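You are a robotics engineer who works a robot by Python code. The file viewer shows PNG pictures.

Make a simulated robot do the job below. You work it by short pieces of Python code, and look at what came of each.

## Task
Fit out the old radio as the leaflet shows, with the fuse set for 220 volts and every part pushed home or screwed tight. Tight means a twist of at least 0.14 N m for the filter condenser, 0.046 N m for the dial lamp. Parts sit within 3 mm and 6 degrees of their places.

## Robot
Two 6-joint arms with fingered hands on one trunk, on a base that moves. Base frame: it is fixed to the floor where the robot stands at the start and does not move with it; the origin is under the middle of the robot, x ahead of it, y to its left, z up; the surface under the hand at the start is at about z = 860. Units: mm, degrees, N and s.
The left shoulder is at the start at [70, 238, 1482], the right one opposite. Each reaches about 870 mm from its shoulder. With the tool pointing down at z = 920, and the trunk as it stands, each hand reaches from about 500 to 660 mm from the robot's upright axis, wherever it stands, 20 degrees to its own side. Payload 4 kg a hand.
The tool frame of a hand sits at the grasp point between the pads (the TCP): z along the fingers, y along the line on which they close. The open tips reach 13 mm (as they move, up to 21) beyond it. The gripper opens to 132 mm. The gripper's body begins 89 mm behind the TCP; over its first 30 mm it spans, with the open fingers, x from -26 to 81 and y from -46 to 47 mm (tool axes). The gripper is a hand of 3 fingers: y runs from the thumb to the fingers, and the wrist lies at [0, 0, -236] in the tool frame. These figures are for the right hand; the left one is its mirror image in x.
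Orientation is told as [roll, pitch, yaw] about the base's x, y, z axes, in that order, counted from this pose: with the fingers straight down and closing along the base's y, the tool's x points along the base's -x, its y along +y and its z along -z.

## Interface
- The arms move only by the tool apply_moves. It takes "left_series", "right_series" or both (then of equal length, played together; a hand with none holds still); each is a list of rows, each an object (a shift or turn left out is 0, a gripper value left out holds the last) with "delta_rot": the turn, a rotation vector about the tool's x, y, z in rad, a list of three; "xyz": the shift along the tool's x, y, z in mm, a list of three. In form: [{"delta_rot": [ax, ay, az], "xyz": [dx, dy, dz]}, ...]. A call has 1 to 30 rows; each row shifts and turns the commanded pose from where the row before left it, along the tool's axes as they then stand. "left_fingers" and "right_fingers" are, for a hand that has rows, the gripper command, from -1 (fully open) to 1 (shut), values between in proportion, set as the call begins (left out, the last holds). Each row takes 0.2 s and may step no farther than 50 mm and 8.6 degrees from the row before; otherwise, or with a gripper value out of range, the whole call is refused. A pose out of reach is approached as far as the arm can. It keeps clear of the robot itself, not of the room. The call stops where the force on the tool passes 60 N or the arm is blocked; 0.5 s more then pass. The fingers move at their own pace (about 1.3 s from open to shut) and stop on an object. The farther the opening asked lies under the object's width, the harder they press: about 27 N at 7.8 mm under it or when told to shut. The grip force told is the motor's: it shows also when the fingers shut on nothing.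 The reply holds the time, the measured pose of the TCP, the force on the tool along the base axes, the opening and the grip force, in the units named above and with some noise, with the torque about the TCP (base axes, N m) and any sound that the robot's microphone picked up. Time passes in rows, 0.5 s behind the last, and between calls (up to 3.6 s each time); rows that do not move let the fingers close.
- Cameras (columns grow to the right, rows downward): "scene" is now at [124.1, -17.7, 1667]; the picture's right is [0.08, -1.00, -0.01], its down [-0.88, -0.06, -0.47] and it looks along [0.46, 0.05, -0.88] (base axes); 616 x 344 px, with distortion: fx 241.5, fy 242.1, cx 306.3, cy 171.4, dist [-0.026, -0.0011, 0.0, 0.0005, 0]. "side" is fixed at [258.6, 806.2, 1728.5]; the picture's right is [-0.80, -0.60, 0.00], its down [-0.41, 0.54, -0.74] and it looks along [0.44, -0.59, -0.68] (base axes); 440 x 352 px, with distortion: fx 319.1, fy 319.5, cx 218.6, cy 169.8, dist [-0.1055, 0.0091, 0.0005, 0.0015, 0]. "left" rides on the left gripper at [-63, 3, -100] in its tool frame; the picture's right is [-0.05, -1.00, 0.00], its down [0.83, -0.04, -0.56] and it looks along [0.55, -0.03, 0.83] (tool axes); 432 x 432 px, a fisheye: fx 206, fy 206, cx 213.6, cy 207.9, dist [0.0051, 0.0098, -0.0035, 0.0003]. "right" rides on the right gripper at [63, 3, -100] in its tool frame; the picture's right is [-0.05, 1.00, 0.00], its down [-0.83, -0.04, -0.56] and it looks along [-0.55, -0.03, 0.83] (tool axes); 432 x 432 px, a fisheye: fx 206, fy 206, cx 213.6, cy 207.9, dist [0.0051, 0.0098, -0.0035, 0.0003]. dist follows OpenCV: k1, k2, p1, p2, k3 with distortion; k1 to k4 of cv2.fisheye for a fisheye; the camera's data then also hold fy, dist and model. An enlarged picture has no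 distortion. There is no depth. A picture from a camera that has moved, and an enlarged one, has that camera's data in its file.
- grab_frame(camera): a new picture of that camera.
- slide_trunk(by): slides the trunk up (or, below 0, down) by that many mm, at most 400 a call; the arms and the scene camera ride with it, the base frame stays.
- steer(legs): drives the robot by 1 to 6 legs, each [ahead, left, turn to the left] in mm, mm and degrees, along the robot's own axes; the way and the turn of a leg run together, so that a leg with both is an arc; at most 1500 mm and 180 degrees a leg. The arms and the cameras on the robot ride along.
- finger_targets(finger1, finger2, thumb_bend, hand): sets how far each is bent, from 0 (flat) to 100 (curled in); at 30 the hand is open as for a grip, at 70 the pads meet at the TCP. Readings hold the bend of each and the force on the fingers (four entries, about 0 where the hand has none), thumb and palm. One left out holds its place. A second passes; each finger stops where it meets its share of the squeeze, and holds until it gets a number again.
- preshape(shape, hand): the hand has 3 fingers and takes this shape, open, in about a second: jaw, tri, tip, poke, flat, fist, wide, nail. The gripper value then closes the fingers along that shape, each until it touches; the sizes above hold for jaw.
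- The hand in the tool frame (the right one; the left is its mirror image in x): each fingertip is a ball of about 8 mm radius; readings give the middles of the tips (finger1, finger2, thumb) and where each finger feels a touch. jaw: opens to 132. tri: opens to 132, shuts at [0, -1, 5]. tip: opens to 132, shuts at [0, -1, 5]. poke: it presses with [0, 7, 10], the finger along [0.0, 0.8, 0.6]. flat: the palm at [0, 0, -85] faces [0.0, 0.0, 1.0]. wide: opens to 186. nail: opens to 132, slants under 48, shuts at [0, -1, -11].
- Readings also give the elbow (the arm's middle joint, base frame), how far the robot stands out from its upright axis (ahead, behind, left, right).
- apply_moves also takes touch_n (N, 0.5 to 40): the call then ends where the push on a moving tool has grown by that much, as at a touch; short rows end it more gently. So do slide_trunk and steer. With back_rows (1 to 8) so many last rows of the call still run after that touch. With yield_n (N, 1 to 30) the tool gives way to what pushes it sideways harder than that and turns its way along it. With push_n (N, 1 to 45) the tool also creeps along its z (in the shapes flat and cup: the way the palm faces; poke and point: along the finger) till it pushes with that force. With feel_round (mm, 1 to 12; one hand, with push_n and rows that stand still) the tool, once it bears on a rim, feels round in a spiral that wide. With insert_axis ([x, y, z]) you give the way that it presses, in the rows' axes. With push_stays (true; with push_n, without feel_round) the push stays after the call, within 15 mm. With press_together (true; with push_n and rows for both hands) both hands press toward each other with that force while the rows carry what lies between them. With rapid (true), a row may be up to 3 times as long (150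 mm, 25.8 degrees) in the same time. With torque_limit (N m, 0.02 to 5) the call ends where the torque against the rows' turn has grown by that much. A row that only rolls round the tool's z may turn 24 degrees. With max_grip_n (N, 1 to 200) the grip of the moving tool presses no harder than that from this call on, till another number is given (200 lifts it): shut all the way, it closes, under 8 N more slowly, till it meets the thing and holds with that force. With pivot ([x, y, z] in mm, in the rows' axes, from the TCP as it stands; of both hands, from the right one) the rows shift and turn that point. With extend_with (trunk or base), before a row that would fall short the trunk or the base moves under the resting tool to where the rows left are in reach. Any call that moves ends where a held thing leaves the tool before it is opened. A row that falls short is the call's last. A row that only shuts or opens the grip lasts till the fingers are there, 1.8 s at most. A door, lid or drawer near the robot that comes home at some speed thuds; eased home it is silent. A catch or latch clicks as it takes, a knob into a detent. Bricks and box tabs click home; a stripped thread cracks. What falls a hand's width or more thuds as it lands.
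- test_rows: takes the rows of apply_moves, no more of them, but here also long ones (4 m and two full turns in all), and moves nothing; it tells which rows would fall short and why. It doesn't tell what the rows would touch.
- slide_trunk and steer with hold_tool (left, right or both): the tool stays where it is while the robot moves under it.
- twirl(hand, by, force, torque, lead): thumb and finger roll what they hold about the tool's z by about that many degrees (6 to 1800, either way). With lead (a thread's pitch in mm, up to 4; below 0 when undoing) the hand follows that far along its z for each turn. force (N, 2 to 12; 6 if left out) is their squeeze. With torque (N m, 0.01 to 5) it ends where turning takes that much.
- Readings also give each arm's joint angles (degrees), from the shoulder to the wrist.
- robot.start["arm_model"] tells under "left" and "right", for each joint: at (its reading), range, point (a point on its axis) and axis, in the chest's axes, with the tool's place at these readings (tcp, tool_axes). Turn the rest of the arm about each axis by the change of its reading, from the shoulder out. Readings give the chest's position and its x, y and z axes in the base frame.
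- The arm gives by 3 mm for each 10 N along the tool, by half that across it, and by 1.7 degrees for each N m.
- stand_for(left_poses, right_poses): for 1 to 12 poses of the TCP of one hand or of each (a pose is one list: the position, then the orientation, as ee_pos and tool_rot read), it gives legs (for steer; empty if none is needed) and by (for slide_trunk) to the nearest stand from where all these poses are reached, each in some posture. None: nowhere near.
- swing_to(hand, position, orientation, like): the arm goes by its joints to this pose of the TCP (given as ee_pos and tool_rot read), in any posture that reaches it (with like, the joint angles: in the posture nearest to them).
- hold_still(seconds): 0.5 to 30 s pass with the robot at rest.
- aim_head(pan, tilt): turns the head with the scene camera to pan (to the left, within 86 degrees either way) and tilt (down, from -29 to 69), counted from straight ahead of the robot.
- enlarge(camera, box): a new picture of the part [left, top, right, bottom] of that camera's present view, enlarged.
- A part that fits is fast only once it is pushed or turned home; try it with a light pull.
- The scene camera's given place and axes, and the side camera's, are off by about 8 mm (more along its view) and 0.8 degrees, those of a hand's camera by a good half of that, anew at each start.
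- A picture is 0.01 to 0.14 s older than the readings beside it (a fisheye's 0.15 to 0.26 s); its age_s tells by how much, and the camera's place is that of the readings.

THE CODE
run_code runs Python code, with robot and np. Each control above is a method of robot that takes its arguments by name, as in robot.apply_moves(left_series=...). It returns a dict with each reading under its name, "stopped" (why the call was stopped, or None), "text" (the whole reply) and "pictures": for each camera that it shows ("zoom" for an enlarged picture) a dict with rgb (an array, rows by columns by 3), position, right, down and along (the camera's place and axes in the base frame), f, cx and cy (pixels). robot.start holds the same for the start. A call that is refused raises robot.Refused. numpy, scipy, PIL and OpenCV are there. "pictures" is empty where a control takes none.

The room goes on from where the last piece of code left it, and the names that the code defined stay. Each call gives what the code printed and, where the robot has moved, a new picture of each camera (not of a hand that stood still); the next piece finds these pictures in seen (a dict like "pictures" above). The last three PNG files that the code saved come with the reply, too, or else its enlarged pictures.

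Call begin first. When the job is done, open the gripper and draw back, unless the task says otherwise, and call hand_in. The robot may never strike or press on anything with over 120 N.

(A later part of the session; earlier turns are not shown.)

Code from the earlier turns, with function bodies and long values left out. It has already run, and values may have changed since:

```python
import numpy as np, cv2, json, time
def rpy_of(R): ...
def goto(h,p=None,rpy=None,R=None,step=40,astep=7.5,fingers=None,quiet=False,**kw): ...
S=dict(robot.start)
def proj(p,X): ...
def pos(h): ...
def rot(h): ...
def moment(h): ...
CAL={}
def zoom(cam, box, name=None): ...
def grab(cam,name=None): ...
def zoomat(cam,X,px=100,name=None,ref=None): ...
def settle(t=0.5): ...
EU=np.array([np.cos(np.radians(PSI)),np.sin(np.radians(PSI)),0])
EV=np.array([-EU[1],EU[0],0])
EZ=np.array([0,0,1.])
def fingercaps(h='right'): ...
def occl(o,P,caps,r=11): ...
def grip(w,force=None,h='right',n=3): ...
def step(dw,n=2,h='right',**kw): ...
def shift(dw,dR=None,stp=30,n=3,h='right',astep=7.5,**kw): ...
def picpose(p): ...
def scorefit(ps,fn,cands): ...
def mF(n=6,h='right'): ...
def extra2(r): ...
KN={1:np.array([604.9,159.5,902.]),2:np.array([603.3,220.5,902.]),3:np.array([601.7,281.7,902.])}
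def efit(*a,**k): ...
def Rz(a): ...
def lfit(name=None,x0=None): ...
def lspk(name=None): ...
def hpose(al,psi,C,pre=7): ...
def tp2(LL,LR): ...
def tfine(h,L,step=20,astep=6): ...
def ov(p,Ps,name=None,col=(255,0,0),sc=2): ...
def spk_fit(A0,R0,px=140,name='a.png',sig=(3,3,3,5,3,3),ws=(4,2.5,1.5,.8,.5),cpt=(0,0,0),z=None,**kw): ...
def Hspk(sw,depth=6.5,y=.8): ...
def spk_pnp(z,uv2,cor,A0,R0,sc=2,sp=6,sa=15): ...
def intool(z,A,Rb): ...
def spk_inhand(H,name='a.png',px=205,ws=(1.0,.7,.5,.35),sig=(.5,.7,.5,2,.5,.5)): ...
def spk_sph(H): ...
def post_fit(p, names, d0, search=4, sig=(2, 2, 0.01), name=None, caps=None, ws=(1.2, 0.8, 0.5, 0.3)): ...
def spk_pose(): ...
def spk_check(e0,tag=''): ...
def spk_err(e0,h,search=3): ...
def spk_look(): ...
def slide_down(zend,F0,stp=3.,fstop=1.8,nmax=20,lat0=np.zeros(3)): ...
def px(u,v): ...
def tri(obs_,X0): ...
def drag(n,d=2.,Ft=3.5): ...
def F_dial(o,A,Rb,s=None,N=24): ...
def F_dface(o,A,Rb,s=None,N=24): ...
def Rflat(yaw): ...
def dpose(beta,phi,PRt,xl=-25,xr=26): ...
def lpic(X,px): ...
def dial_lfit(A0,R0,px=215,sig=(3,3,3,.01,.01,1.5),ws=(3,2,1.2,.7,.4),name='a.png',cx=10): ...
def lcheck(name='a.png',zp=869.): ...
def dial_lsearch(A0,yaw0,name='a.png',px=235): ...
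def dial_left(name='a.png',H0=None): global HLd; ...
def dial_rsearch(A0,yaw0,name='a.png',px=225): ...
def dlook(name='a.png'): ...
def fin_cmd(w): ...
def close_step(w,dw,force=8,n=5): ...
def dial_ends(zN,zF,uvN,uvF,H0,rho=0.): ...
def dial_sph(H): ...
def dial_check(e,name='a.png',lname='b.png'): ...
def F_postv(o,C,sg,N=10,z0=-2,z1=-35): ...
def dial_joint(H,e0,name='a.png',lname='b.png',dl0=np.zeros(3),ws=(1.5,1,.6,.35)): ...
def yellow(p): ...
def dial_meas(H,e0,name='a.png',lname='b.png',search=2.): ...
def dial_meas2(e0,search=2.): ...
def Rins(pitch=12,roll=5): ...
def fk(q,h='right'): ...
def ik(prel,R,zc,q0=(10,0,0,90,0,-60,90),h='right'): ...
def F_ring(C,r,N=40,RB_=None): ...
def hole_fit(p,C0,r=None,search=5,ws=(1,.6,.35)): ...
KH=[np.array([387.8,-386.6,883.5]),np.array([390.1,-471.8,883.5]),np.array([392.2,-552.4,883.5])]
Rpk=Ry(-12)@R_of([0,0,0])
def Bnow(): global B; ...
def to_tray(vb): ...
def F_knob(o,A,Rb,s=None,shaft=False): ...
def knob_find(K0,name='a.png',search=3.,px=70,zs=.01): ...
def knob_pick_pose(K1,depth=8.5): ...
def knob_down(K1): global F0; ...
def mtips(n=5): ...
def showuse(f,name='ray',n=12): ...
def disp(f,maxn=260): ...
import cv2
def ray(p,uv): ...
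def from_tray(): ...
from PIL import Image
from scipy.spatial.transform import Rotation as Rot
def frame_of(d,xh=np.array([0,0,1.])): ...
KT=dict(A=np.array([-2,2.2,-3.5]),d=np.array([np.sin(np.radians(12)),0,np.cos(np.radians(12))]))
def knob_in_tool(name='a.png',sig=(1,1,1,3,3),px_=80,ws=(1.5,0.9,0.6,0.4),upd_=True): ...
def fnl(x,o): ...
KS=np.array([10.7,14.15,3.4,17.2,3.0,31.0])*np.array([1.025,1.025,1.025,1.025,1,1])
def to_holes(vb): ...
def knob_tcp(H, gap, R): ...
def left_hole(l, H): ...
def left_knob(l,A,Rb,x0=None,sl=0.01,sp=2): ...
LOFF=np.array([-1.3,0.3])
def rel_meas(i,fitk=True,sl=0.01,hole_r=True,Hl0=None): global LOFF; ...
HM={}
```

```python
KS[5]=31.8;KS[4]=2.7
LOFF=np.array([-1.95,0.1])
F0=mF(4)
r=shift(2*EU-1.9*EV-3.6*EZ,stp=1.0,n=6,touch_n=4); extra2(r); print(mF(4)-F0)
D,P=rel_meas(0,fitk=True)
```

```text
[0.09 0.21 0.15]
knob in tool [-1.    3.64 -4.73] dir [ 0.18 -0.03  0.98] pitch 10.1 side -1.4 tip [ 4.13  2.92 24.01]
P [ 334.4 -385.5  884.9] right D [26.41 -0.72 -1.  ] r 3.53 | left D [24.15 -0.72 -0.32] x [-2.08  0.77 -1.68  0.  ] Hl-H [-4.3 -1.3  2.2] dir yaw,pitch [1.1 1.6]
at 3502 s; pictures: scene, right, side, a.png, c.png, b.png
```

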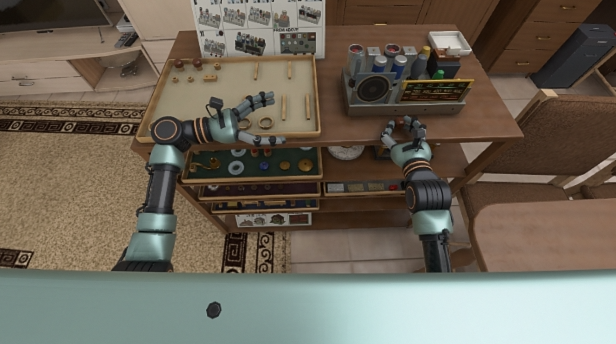

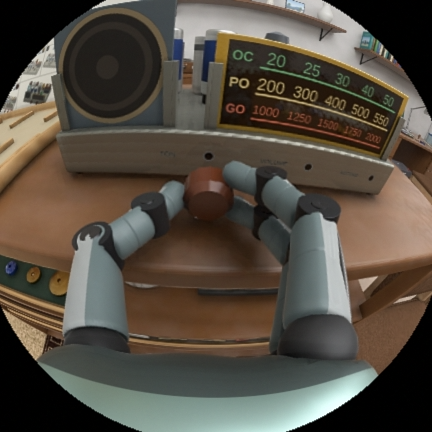

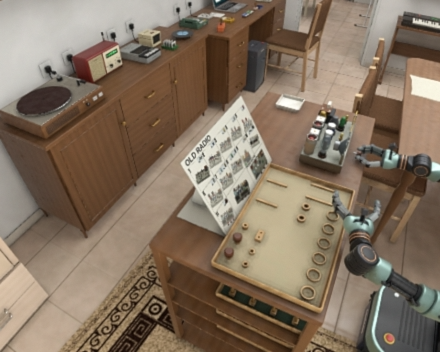

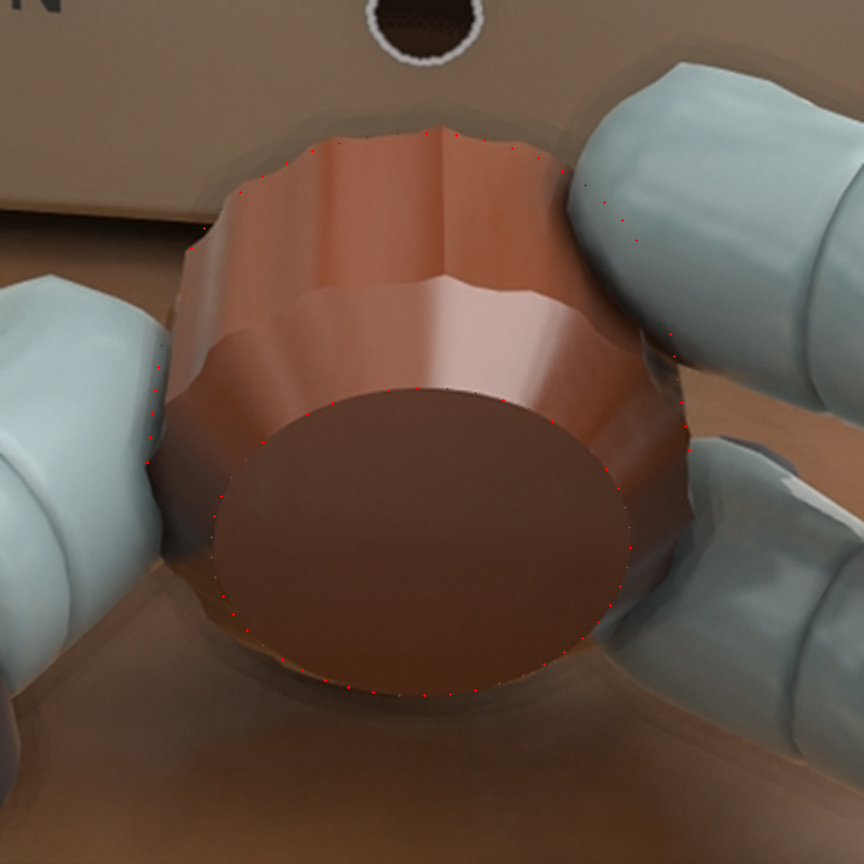

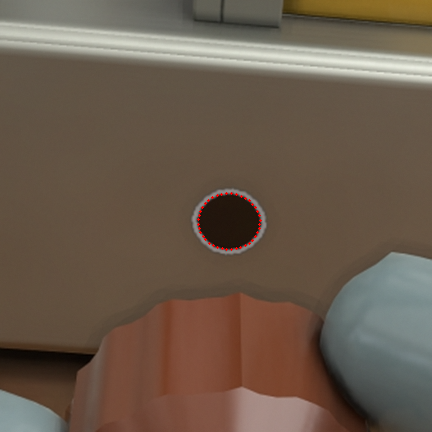

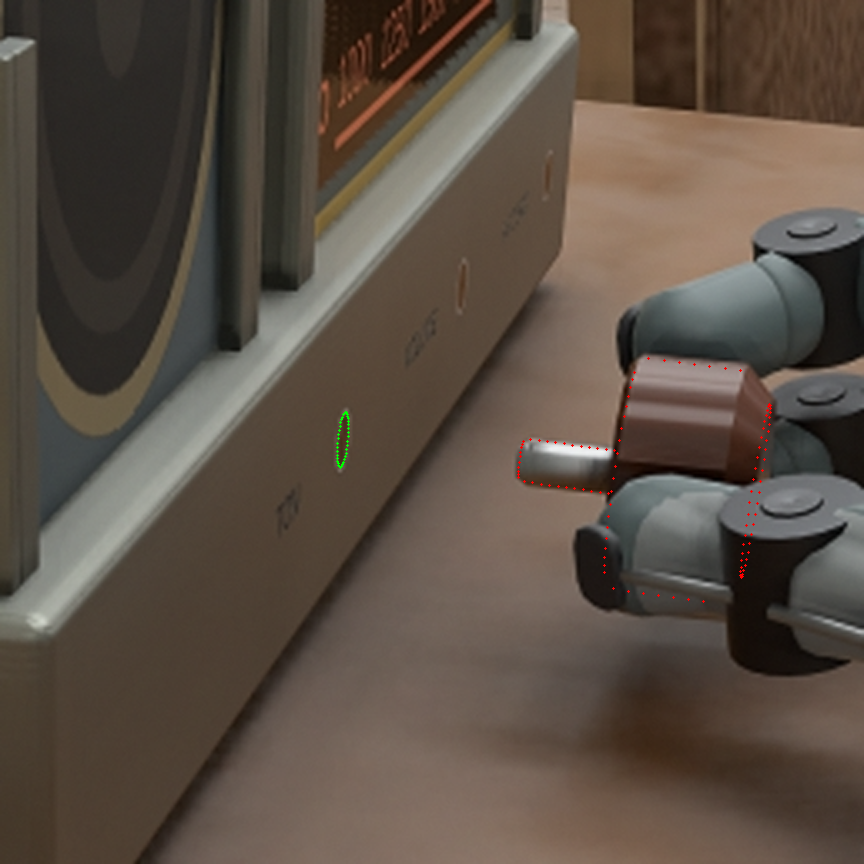

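```python
from scipy.ndimage import map_coordinates as mc
def facepatch(p,C,w=22,h=12,s=0.15):
    a=np.arange(-w,w+1e-6,s);b=np.arange(-h,h+1e-6,s)
    aa,bb=np.meshgrid(a,b)
    X=C-aa.reshape(-1,1)*EV-bb.reshape(-1,1)*EZ
    uv=proj(p,X);im=p['rgb'].astype(np.float32).mean(2)
    return mc(im,[uv[:,1],uv[:,0]],order=1,mode='nearest').reshape(aa.shape).astype(np.float32)
REF={}
def ref_make(i,off=30.):
    C=HM[i]+off*EV
    z=zoomat('right',C,80)
    REF[i]=(C,facepatch(z,C,11,5.5),HM[i].copy())
    return facepatch(z,C,22,12)
def ref_track(i):
    C,t,H0=REF[i]
    z=zoomat('right',C,80)
    big=facepatch(z,C,17,11.5)
    m=cv2.matchTemplate(big,t,cv2.TM_CCOEFF_NORMED)
    j,k=np.unravel_index(m.argmax(),m.shape)
    dv=-(k-(m.shape[1]-1)/2)*0.15;dz=-(j-(m.shape[0]-1)/2)*0.15
    HM[i]=H0+dv*EV+dz*EZ
    print('ref',round(float(m.max()),2),'dv,dz',round(dv,2),round(dz,2))
pt_=ref_make(0,28)
Image.fromarray(np.clip(pt_*1.5,0,255).astype(np.uint8)).save('d.png')
ref_track(0)
r=shift(15*EU-0.4*EV-0.2*EZ,stp=1.5,n=6,touch_n=4); extra2(r); print(mF(4)-F0)
ref_track(0)
D,P=rel_meas(0,fitk=False,hole_r=False)
```

```text
ref 1.0 dv,dz -0.0 -0.0
[0.06 0.17 0.14]
ref 0.98 dv,dz 1.5 -0.15
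P [ 349.3 -384.7  884.4] right D [11.49  0.36 -0.64] r 0 | left D [9.07 0.36 0.26] x [-2.23  1.2  -0.88  0.  ] Hl-H [-4.7  0.2  2.7] dir yaw,pitch [1.2 0.8]
at 3506 s; pictures: scene, right, side, d.png, b.png
```

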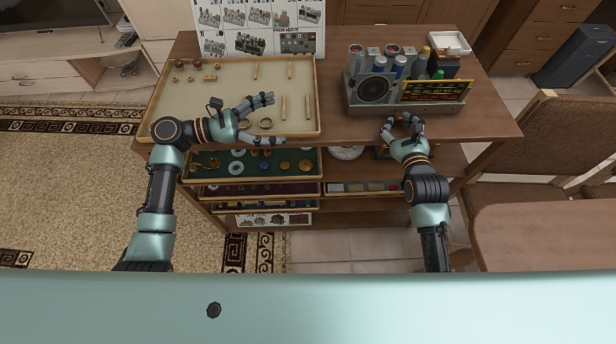

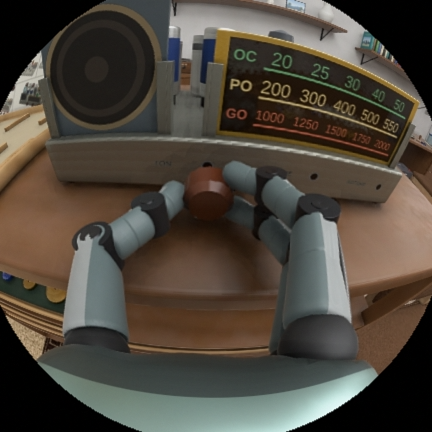

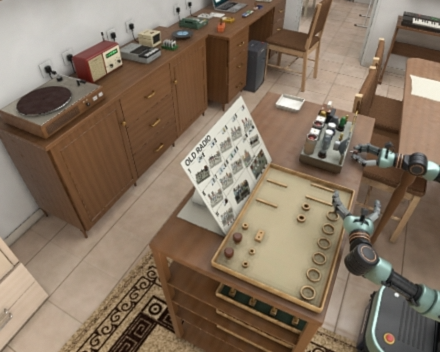

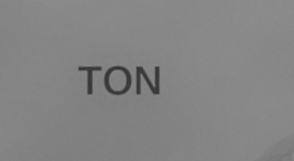

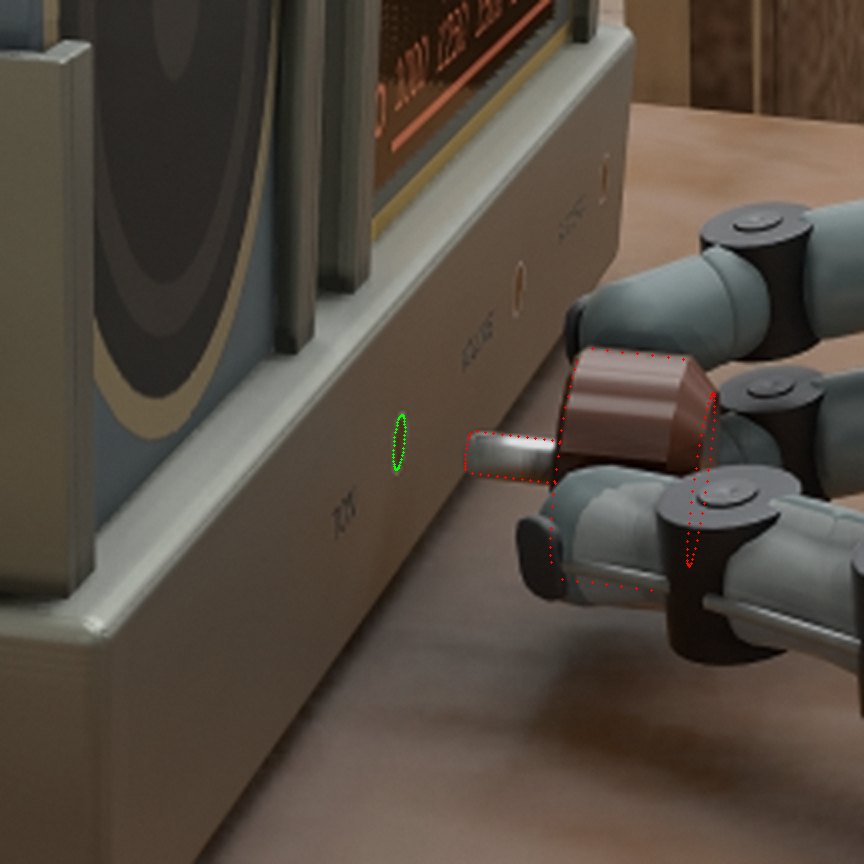

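```python
r=shift(7*EU+0.2*EV+0.1*EZ,stp=1.0,n=5,touch_n=3); extra2(r); print(mF(4)-F0)
ref_track(0)
D,P=rel_meas(0,fitk=False,hole_r=False)
```

```text
[-0.19  0.26  0.54]
ref 0.99 dv,dz 0.75 -0.9
P [ 357.1 -384.9  884.6] right D [ 3.73  0.07 -1.6 ] r 0 | left D [3.48 0.07 0.07] x [-2.45  1.23  0.52 -0.  ] Hl-H [-2.7 -0.5  2.7] dir yaw,pitch [ 1.1 -0.6]
at 3510 s; pictures: scene, right, side, b.png
```

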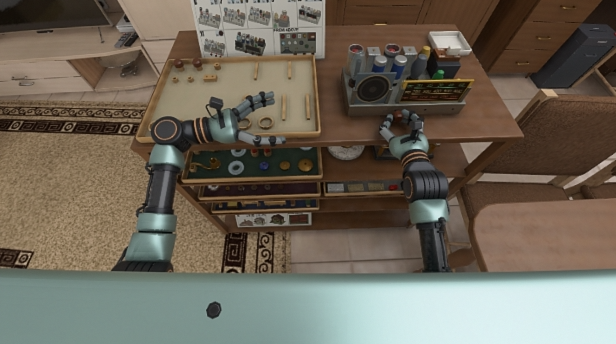

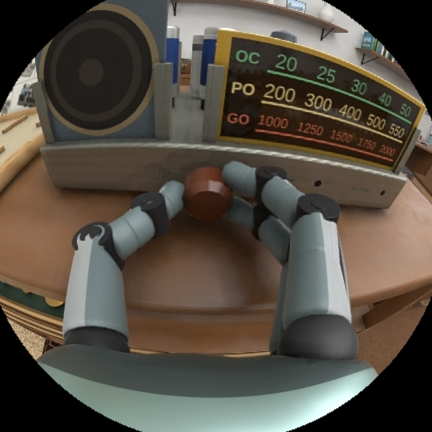

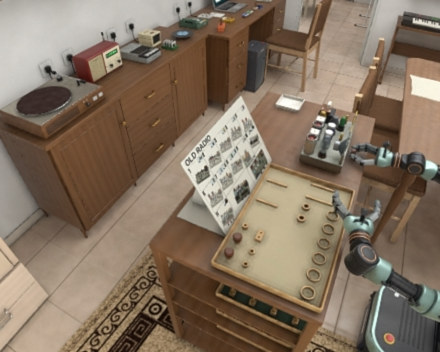

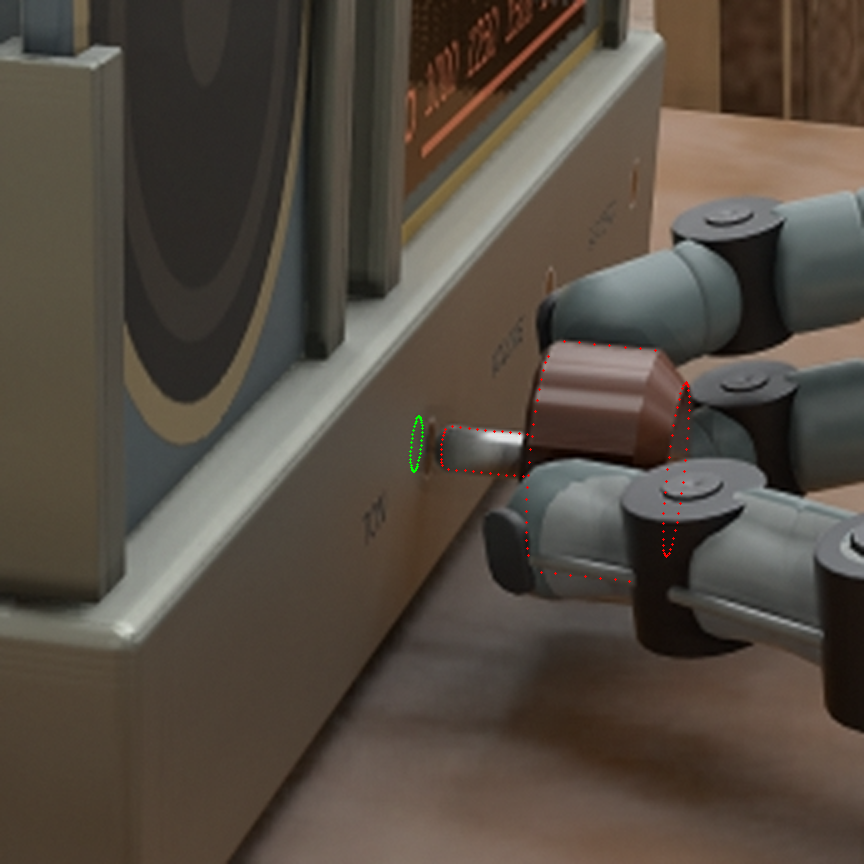

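```python
def ins_steps(n,stp=1.5,fmax=8):
    for k in range(n):
        r=step(stp*EU,n=3)
        F=mF(3)-F0
        print(k,picpose(grab('right'))[0].round(1),'F',np.round([F@EU,F@EV,F@EZ],1),'M',moment('right').round(2),S['right_width'],r.get('heard'),r['stopped'])
        if np.linalg.norm(F)>fmax: break
def lshot(i,name='b.png',px_=40):
    l=lpic(KH[i]-12*EU,px_); Image.fromarray(l['rgb']).resize((864,864),Image.BICUBIC).save(name); return l
ins_steps(6,fmax=5)
l=lshot(0)
```

```text
0 [ 358.4 -384.8  885. ] F [0.  0.  0.5] M [-0.01 -0.04 -0.03] 21.7 None None
1 [ 359.1 -385.   884.7] F [-0.4  0.4  0.8] M [-0.   -0.02 -0.02] 21.7 None None
2 [ 361.7 -385.   884.2] F [-0.5  0.6  0.8] M [-0.01 -0.01  0.02] 21.8 None None
3 [ 362.8 -384.8  883.1] F [-0.1  1.3  1.2] M [ 0.01 -0.   -0.02] 21.8 None None
4 [ 364.6 -385.5  884.3] F [ 0.2 -0.1  0.6] M [0.01 0.04 0.02] 21.8 None None
5 [ 366.1 -383.5  884.4] F [0.1 0.1 0.6] M [ 0.01 -0.02 -0.01] 21.8 None None
at 3519 s; pictures: scene, right, side, b.png
```

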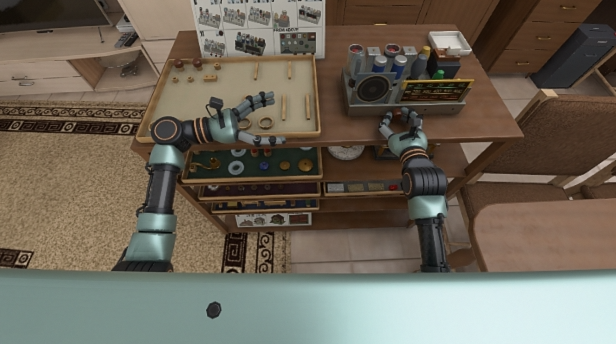

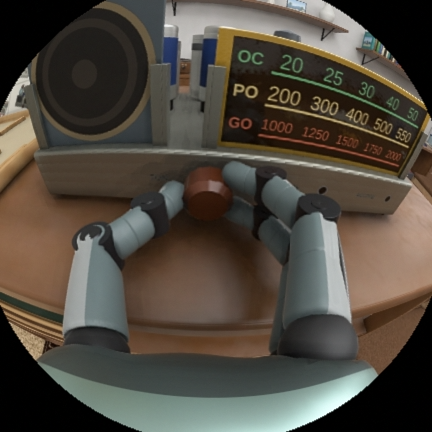

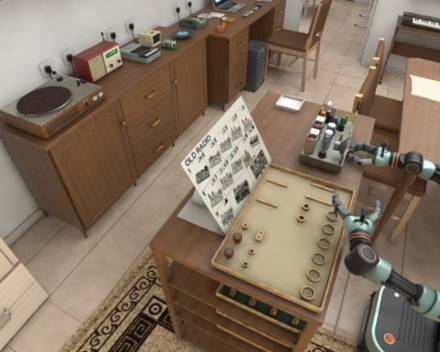

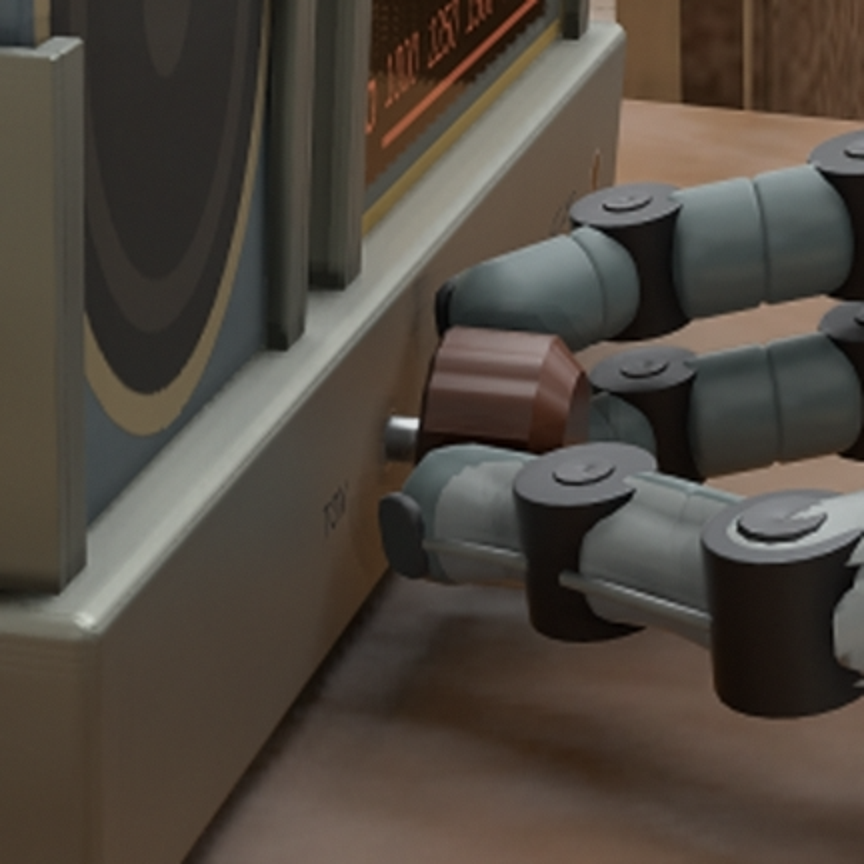

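```python
ins_steps(6,stp=1.2,fmax=6)
print(S['right_fingertips'],S['right_finger forces'],S.get('right_touch'))
l=lshot(0)
```

```text
0 [ 366.7 -383.6  884.4] F [-0.   0.6  0.3] M [ 0.02  0.01 -0.03] 21.8 None None
1 [ 367.5 -384.8  884.6] F [-0.4  0.6  0.8] M [-0.03  0.02  0.01] 21.8 None None
2 [ 368.4 -385.1  884.3] F [-1.5  0.9 -0.7] M [ 0.02 -0.    0.  ] 21.8 None None
3 [ 368.8 -383.5  884.4] F [-4.5  0.5  0.4] M [ 0.04 -0.08 -0.04] 21.8 None None
4 [ 369.  -383.6  884.5] F [-6.8  0.2 -1. ] M [ 0.04 -0.08 -0.08] 21.6 None None
[[12.5, 19.4, 4.4], [-12.2, 18.8, 4.8], [0.2, -19.2, 4.0]] [17.6, 9.9, 0.1, 0.0, 20.7, 0.0] [[11.6, 15.8, 7.1], [-8.3, 14.9, 4.3], [-1.3, -13.1, 4.7]]
at 3527 s; pictures: scene, right, side, b.png
```

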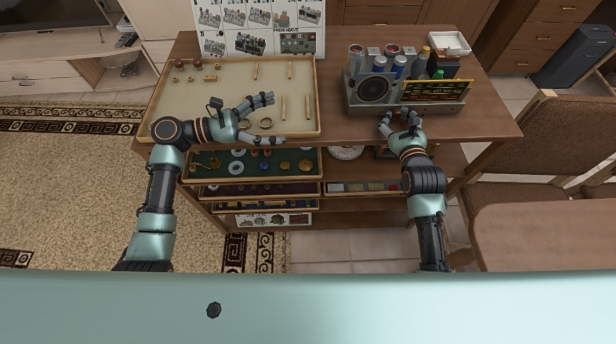

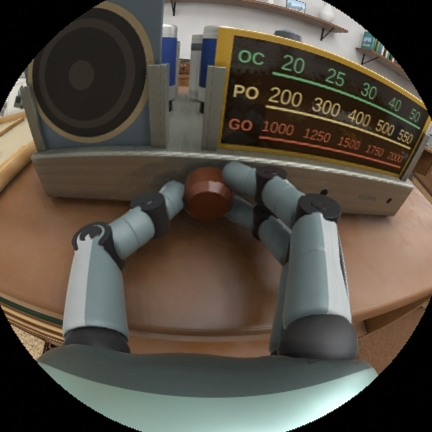

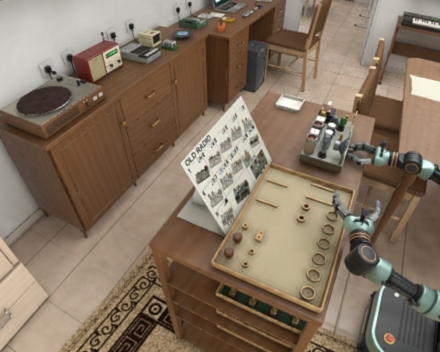

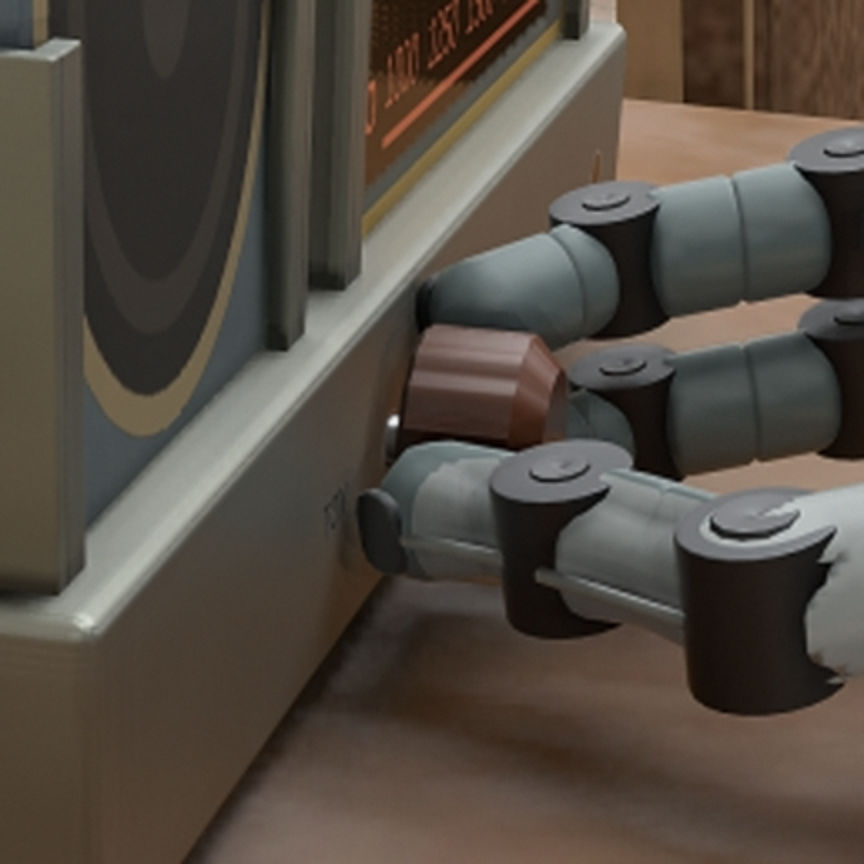

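```python
disp(grip)
r=step(-2.4*EU,n=3); F=mF(3)-F0; print(F.round(1),picpose(grab('right'))[0].round(1))
r=grip(30,n=5); F=mF(3)-F0; print(F.round(1),S['right_width'],S['right_finger forces'],S['right_fingertips'])
l=lshot(0)
```

```text
grip : <resume> force <pop_jump:to L1> <build_ma> <jump_for:to L2> dict force ('max_grip_n',) <call_kw> =kw am h still n <call> w <pop_jump:to L3> 1.0 <jump_for:to L4> gw w <call> <build_tu> <build_ma> kw <dict_mer> <call_fun> =r, r <return_v>
[-0.8  0.3  0.6] [ 368.5 -383.5  884.2]
[-1.7  0.   0.3] 28.0 [1.7, 0.1, 0.0, 0.0, 0.0, 0.0] [[12.3, 22.7, 4.5], [-12.8, 22.6, 5.1], [0.2, -23.0, 4.0]]
at 3531 s; pictures: scene, right, side, b.png
```

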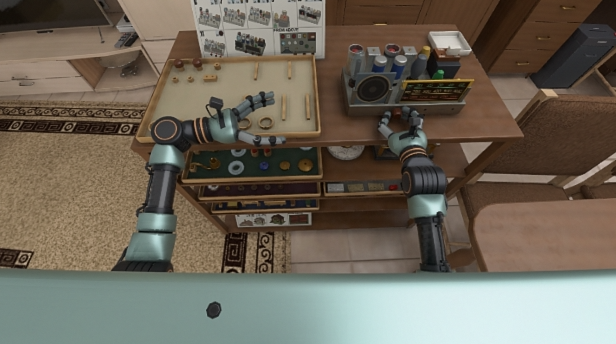

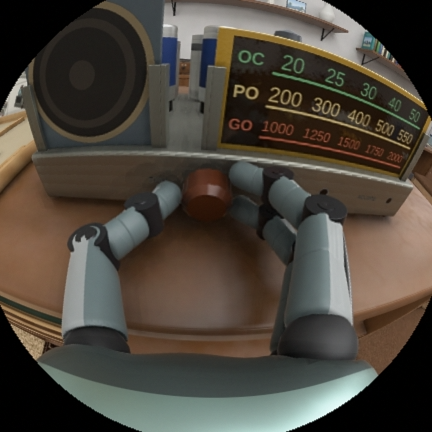

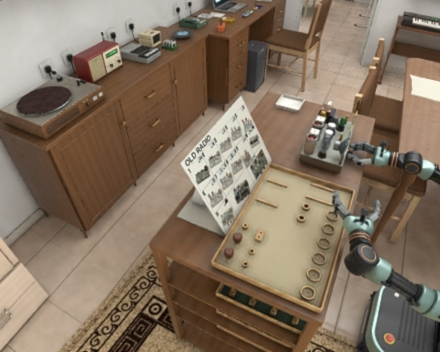

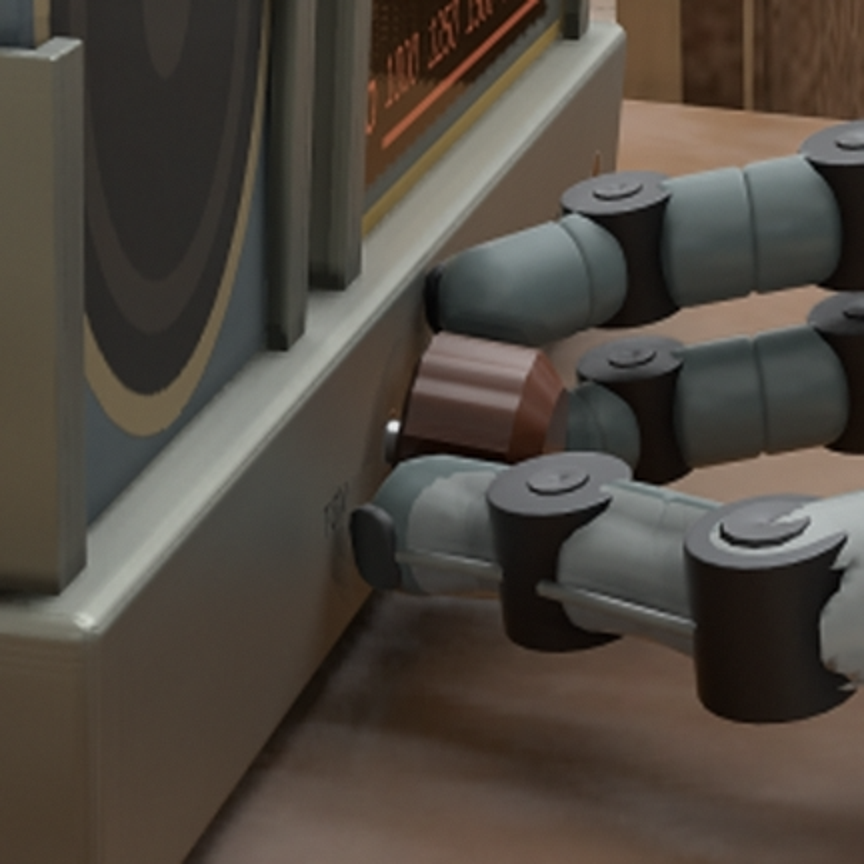

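```python
r=shift(-5.5*EU,stp=1.2,n=4); F=mF(3)-F0; print(F.round(1),picpose(grab('right'))[0].round(1))
r=grip(None,20,n=6); F=mF(3)-F0; print(F.round(1),S['right_width'],S['right_finger forces'],S['right_fingertips'],S.get('right_touch'),r.get('heard'))
l=lshot(0,'a.png')
ins_steps(6,stp=1.2,fmax=6)
print(S['right_fingertips'],S['right_finger forces'],S.get('right_touch'))
l=lshot(0)
```

```text
[-0.2  0.4  0.5] [ 364.1 -385.3  884.6]
[0.3 0.3 0.6] 21.7 [8.6, 10.4, 0.0, 0.0, 19.5, 0.1] [[11.7, 18.1, 4.6], [-11.5, 20.8, 4.9], [0.1, -18.4, 3.6]] [[8.8, 14.7, 4.5], [-9.3, 15.5, 4.7], [-1.1, -13.0, 3.8]] None
0 [ 364.7 -385.   884.3] F [-0.8  0.8  1.6] M [ 0.01 -0.03  0.01] 21.7 None None
1 [ 365.2 -385.1  883.2] F [-2.5 -1.5  1.8] M [-0.01 -0.04 -0.05] 21.7 None None
2 [ 366.  -384.7  884.8] F [-3.7 -0.6  2.1] M [ 0.01 -0.    0.03] 21.9 None None
3 [ 366.2 -384.3  884.8] F [-4.5  0.1  2.8] M [-0.   -0.01 -0.04] 21.9 None None
4 [ 367.9 -385.5  886.1] F [-4.3  0.5  3.8] M [ 0.02  0.05 -0.04] 21.8 snap None
5 [ 368.  -385.5  886.1] F [-6.2 -0.1  3.9] M [0.01 0.01 0.01] 21.9 None None
[[11.7, 18.1, 4.6], [-11.9, 18.9, 5.4], [-0.3, -19.0, 4.3]] [9.0, 11.2, 0.0, 0.1, 19.9, 0.0] [[7.2, 13.7, 5.7], [-8.7, 15.1, 4.4], [-1.1, -12.5, 3.7]]
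at 3546 s; pictures: scene, right, side, a.png, b.png
```

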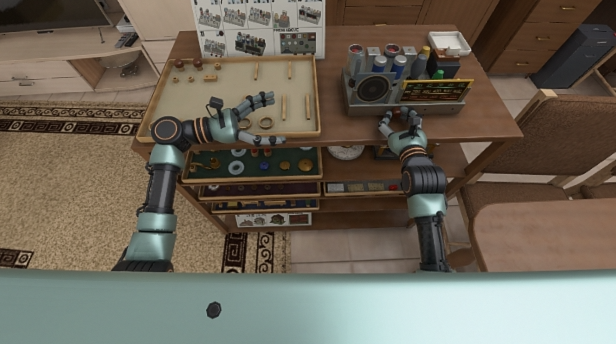

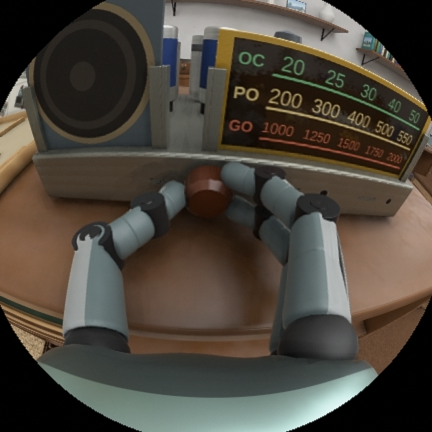

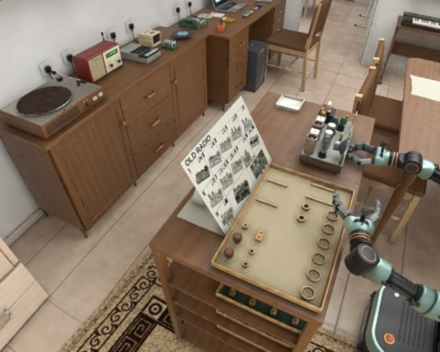

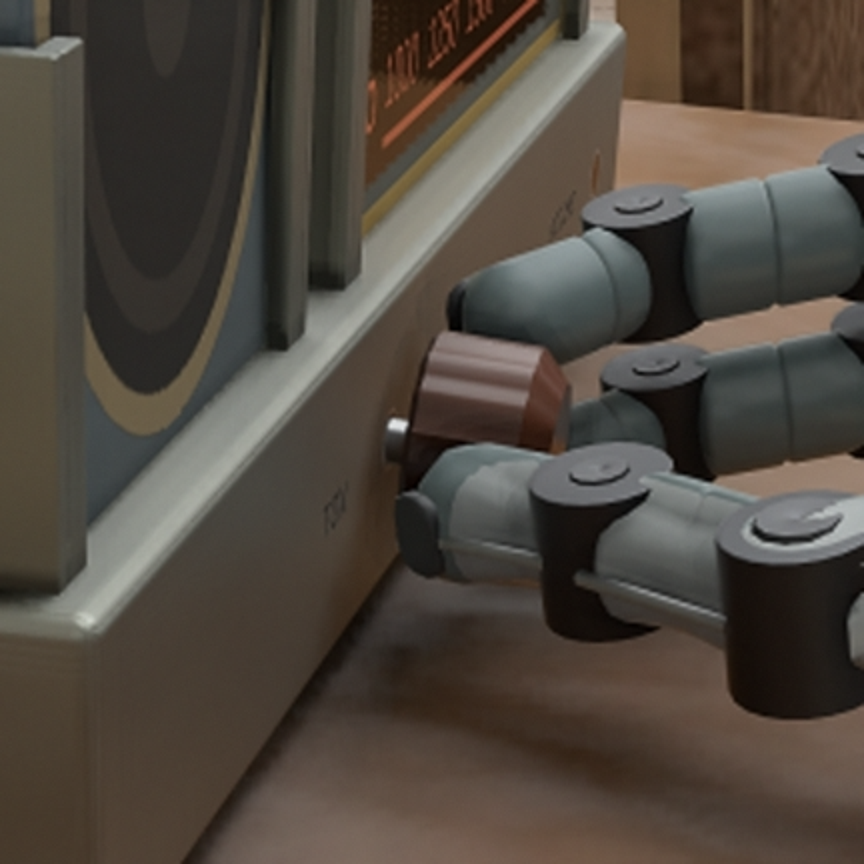

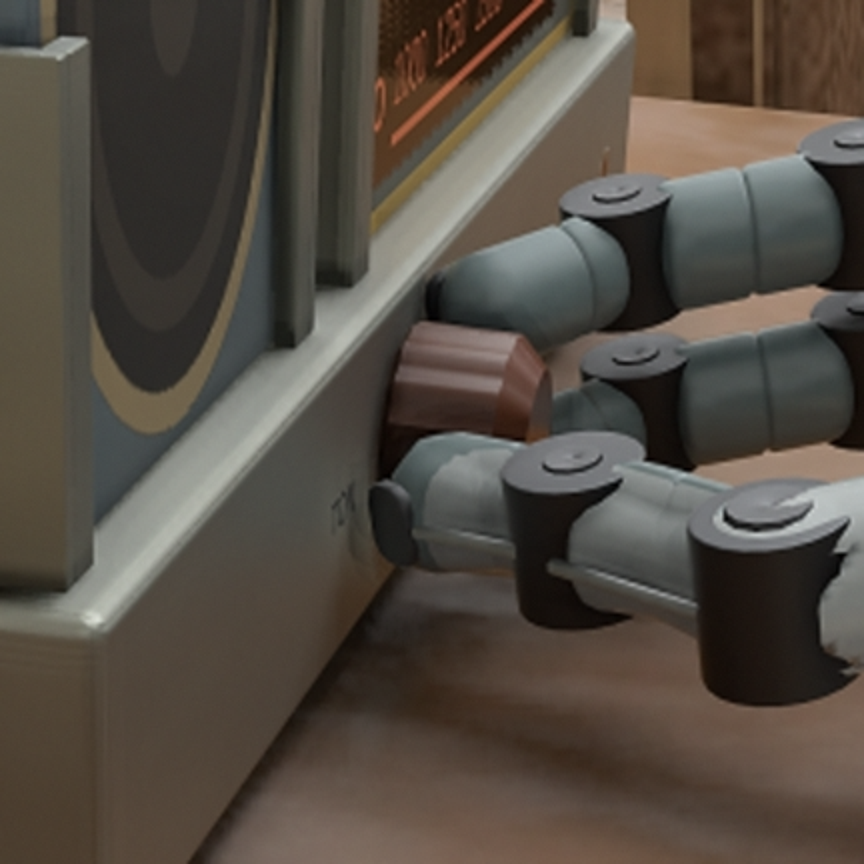

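```python
def rep(tag=''):
    F=mF(3)-F0
    P_=picpose(grab('right'))[0]
    print(tag,P_.round(1),'F',np.round([F@EU,F@EV,F@EZ],1),S['right_width'])
    return F
def to_force(ft,stp=1.0,nmax=10,tol=0.8):
    # ft: wanted reaction along EU (negative = pushing)
    F=mF(3)-F0
    sg=1 if F@EU>ft else -1
    for k in range(nmax):
        if sg*(F@EU-ft)<tol: break
        r=step(sg*stp*EU+np.clip(0.1*(F@EZ),-.4,.4)*EZ+np.clip(0.1*(F@EV),-.4,.4)*EV,n=2)
        if r.get('heard'): print('HEARD',r['heard'])
        F=rep()
    return F
to_force(-9); print('pull'); to_force(2.6); l=lshot(0,'a.png'); print('push'); to_force(-5); print('unload'); to_force(-0.3)
r=grip(32,n=5); rep('open')
r=shift(-30*EU+3*EZ,stp=3,n=3,touch_n=5); rep('back')
l=lshot(0)
z=zoomat('right',KH[0]-10*EU,90,name='c.png')
```

```text
[ 369.3 -385.3  885.8] F [-8.4 -0.4  3.5] 21.9
pull
 [ 369.3 -385.6  885.8] F [-7.1  1.9  3.4] 21.8
 [ 369.1 -385.5  885.9] F [-4.8  0.7  3. ] 21.8
 [ 369.  -385.5  885.9] F [-2.5 -0.1  2.5] 21.4
 [ 368.8 -385.6  886. ] F [-0.3  0.1  0.5] 21.2
 [ 367.9 -384.6  886.8] F [2.1 0.2 1.2] 21.2
push
 [ 368.2 -384.7  886.7] F [-1.3  0.3  2.5] 21.2
 [ 368.3 -384.7  886.9] F [-2.2  0.3  0.4] 21.2
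 [ 368.6 -384.6  888. ] F [-4.9  0.1 -0.1] 21.2
unload
 [ 368.6 -384.5  888. ] F [-2.9  0.1 -0.5] 21.8
 [ 368.5 -384.4  888.1] F [-0.4  0.9 -1.1] 21.8
open [ 368.4 -384.6  888.5] F [-0.1 -0.1  0.7] 28.9
back [ 338.2 -384.5  890.2] F [0.2 0.2 0.4] 31.5
at 3571 s; pictures: scene, right, side, a.png, b.png, c.png
```

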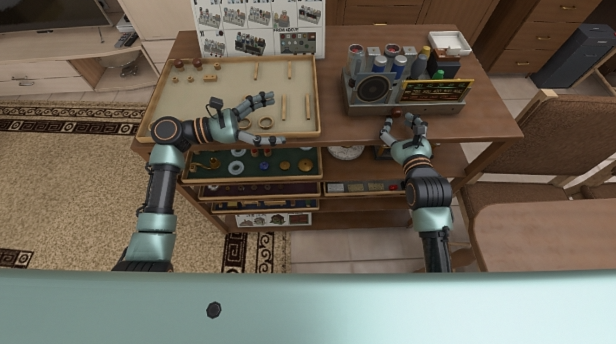

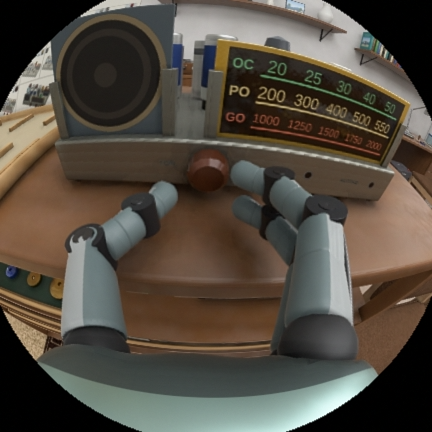

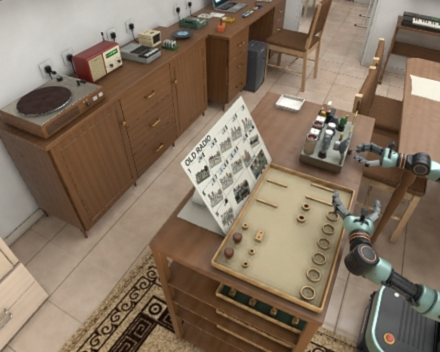

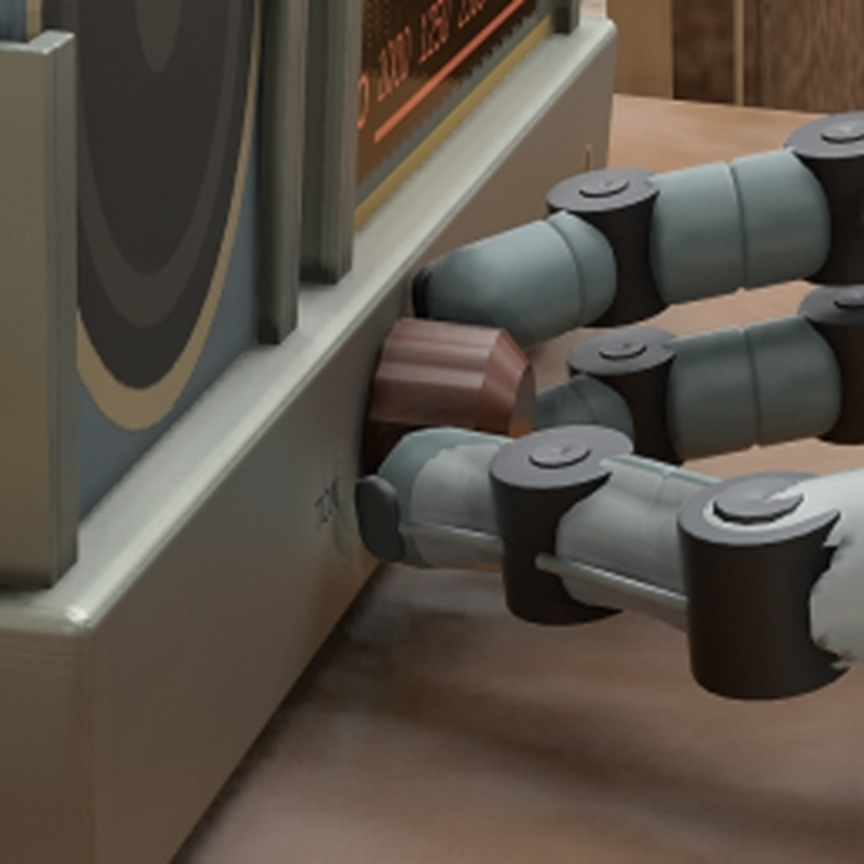

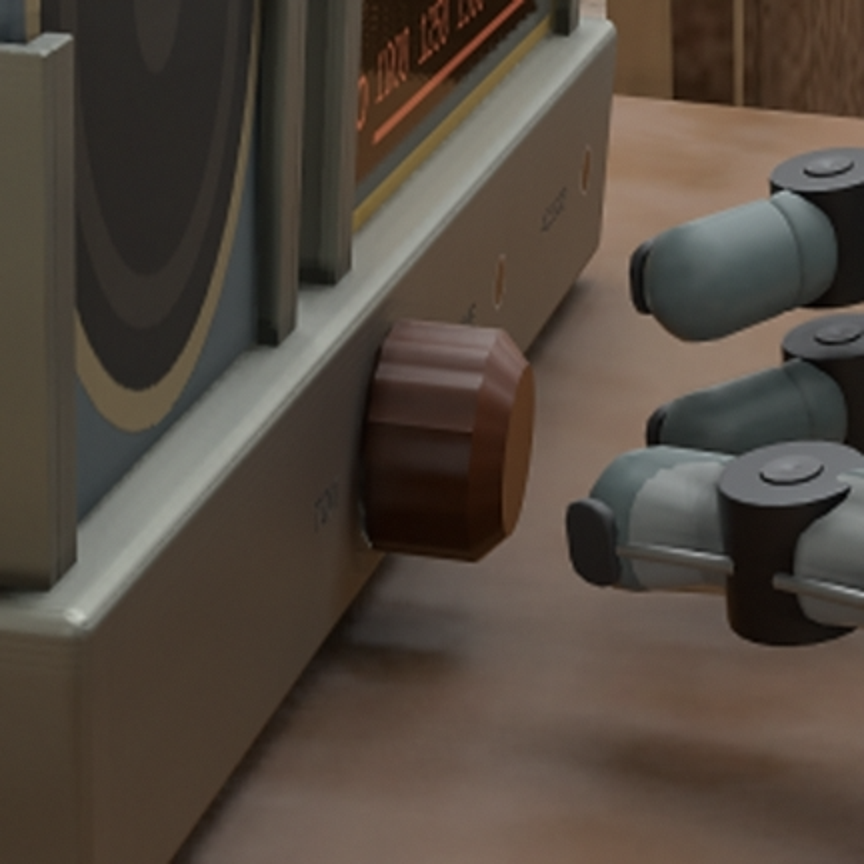

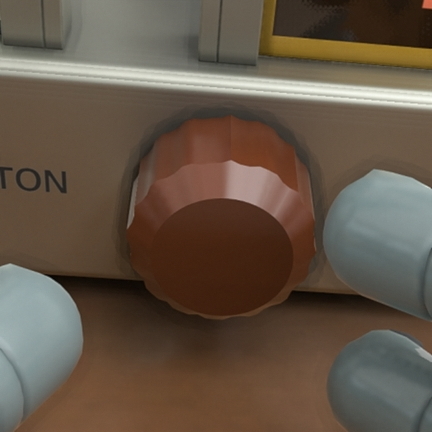

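```python
for k in (2,3): KN[k][2]=899.5
r=shift(-15*EU+15*EZ,stp=6,n=1)
to_tray(KN[2][1]+255)
r=grip(34,n=3)
goto('right',knob_pick_pose(KN[2])+[0,0,45],R=Rpk,step=20,quiet=True); settle(0.5)
K1,P,R=knob_find(KN[2],'a.png',search=5,px=70)
```

```text
every row is in reach [('table', 26.9), ('chassis', 49.2), ('dial', 54.5)]
base [-215.97  486.27   -0.3 ]
base [-27.54 470.71  -0.2 ]
every row is in reach
right t 3595.1 pos [ 564.   220.3 1010.4] rot [ -0.5 -11.7   0.4] F [-0.3 -0.1  0. ] M [-0.01 -0.03 -0.04] w 31.5 g 0.0 stop None
[25.3, 2.0, 0.0, 84.1, 1.6, -97.6, -90.7]
knob [603.46 220.83 899.5 ] [-0.09  0.35] in tool [ 8.77  4.41 41.74]
at 3598 s; pictures: scene, right, left, side, a.png
```

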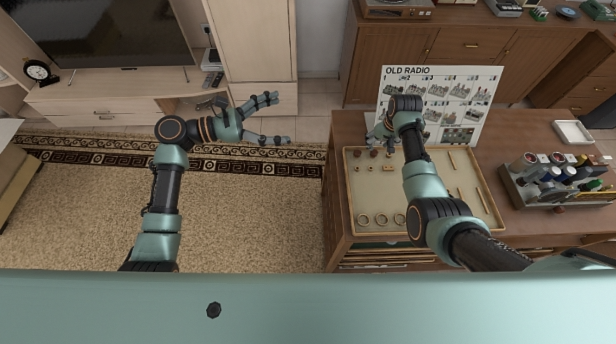

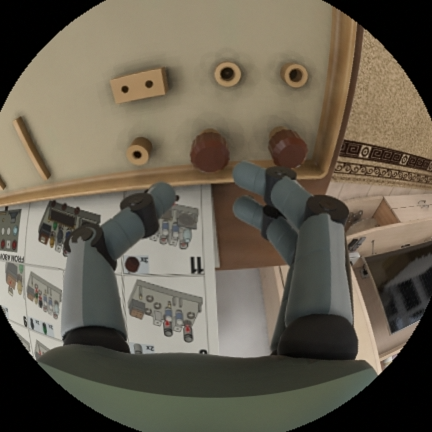

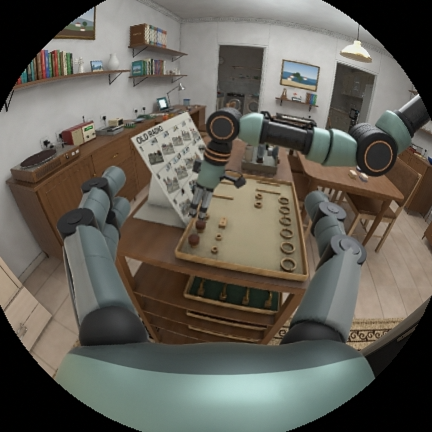

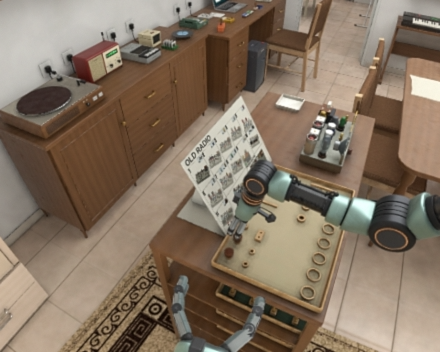

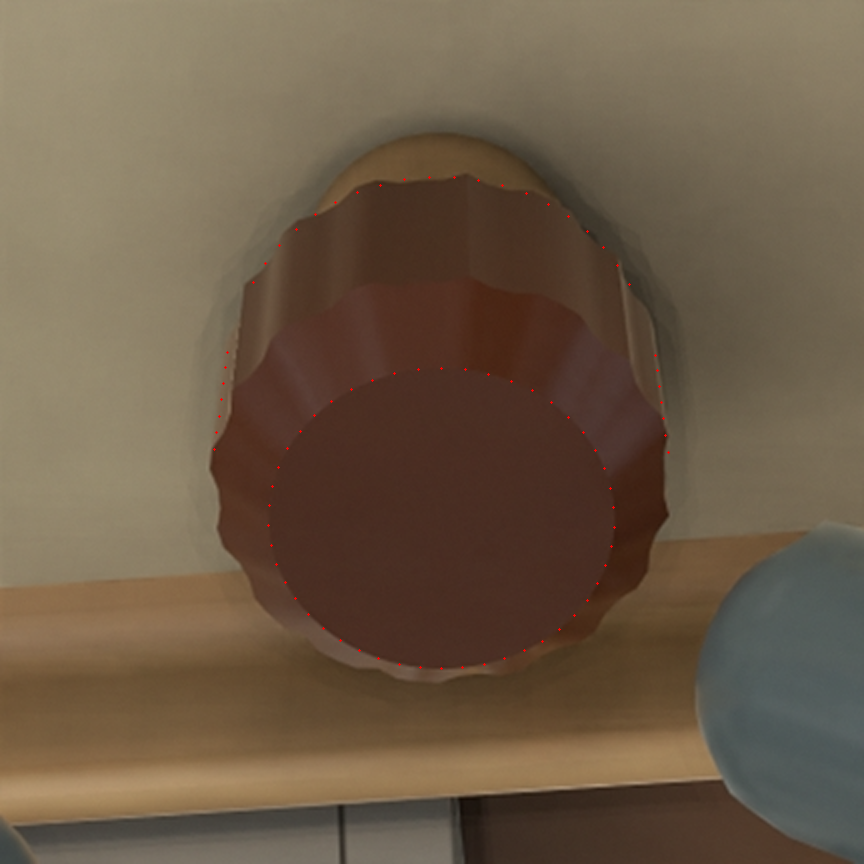

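```python
K1=knob_down(K1)
```

```text
[0.07 0.34 0.02]
knob [602.89 221.57 899.5 ] [-0.19 -0.32] in tool [-0.56  1.73 -4.46]
err [-1.39 -0.83  0.58]
knob [602.63 221.47 899.5 ] [-0.12  0.04] in tool [-1.85  2.63 -3.27]
err [ 0.13  0.07 -0.31]
at 3606 s; pictures: scene, right, side, a.png
```

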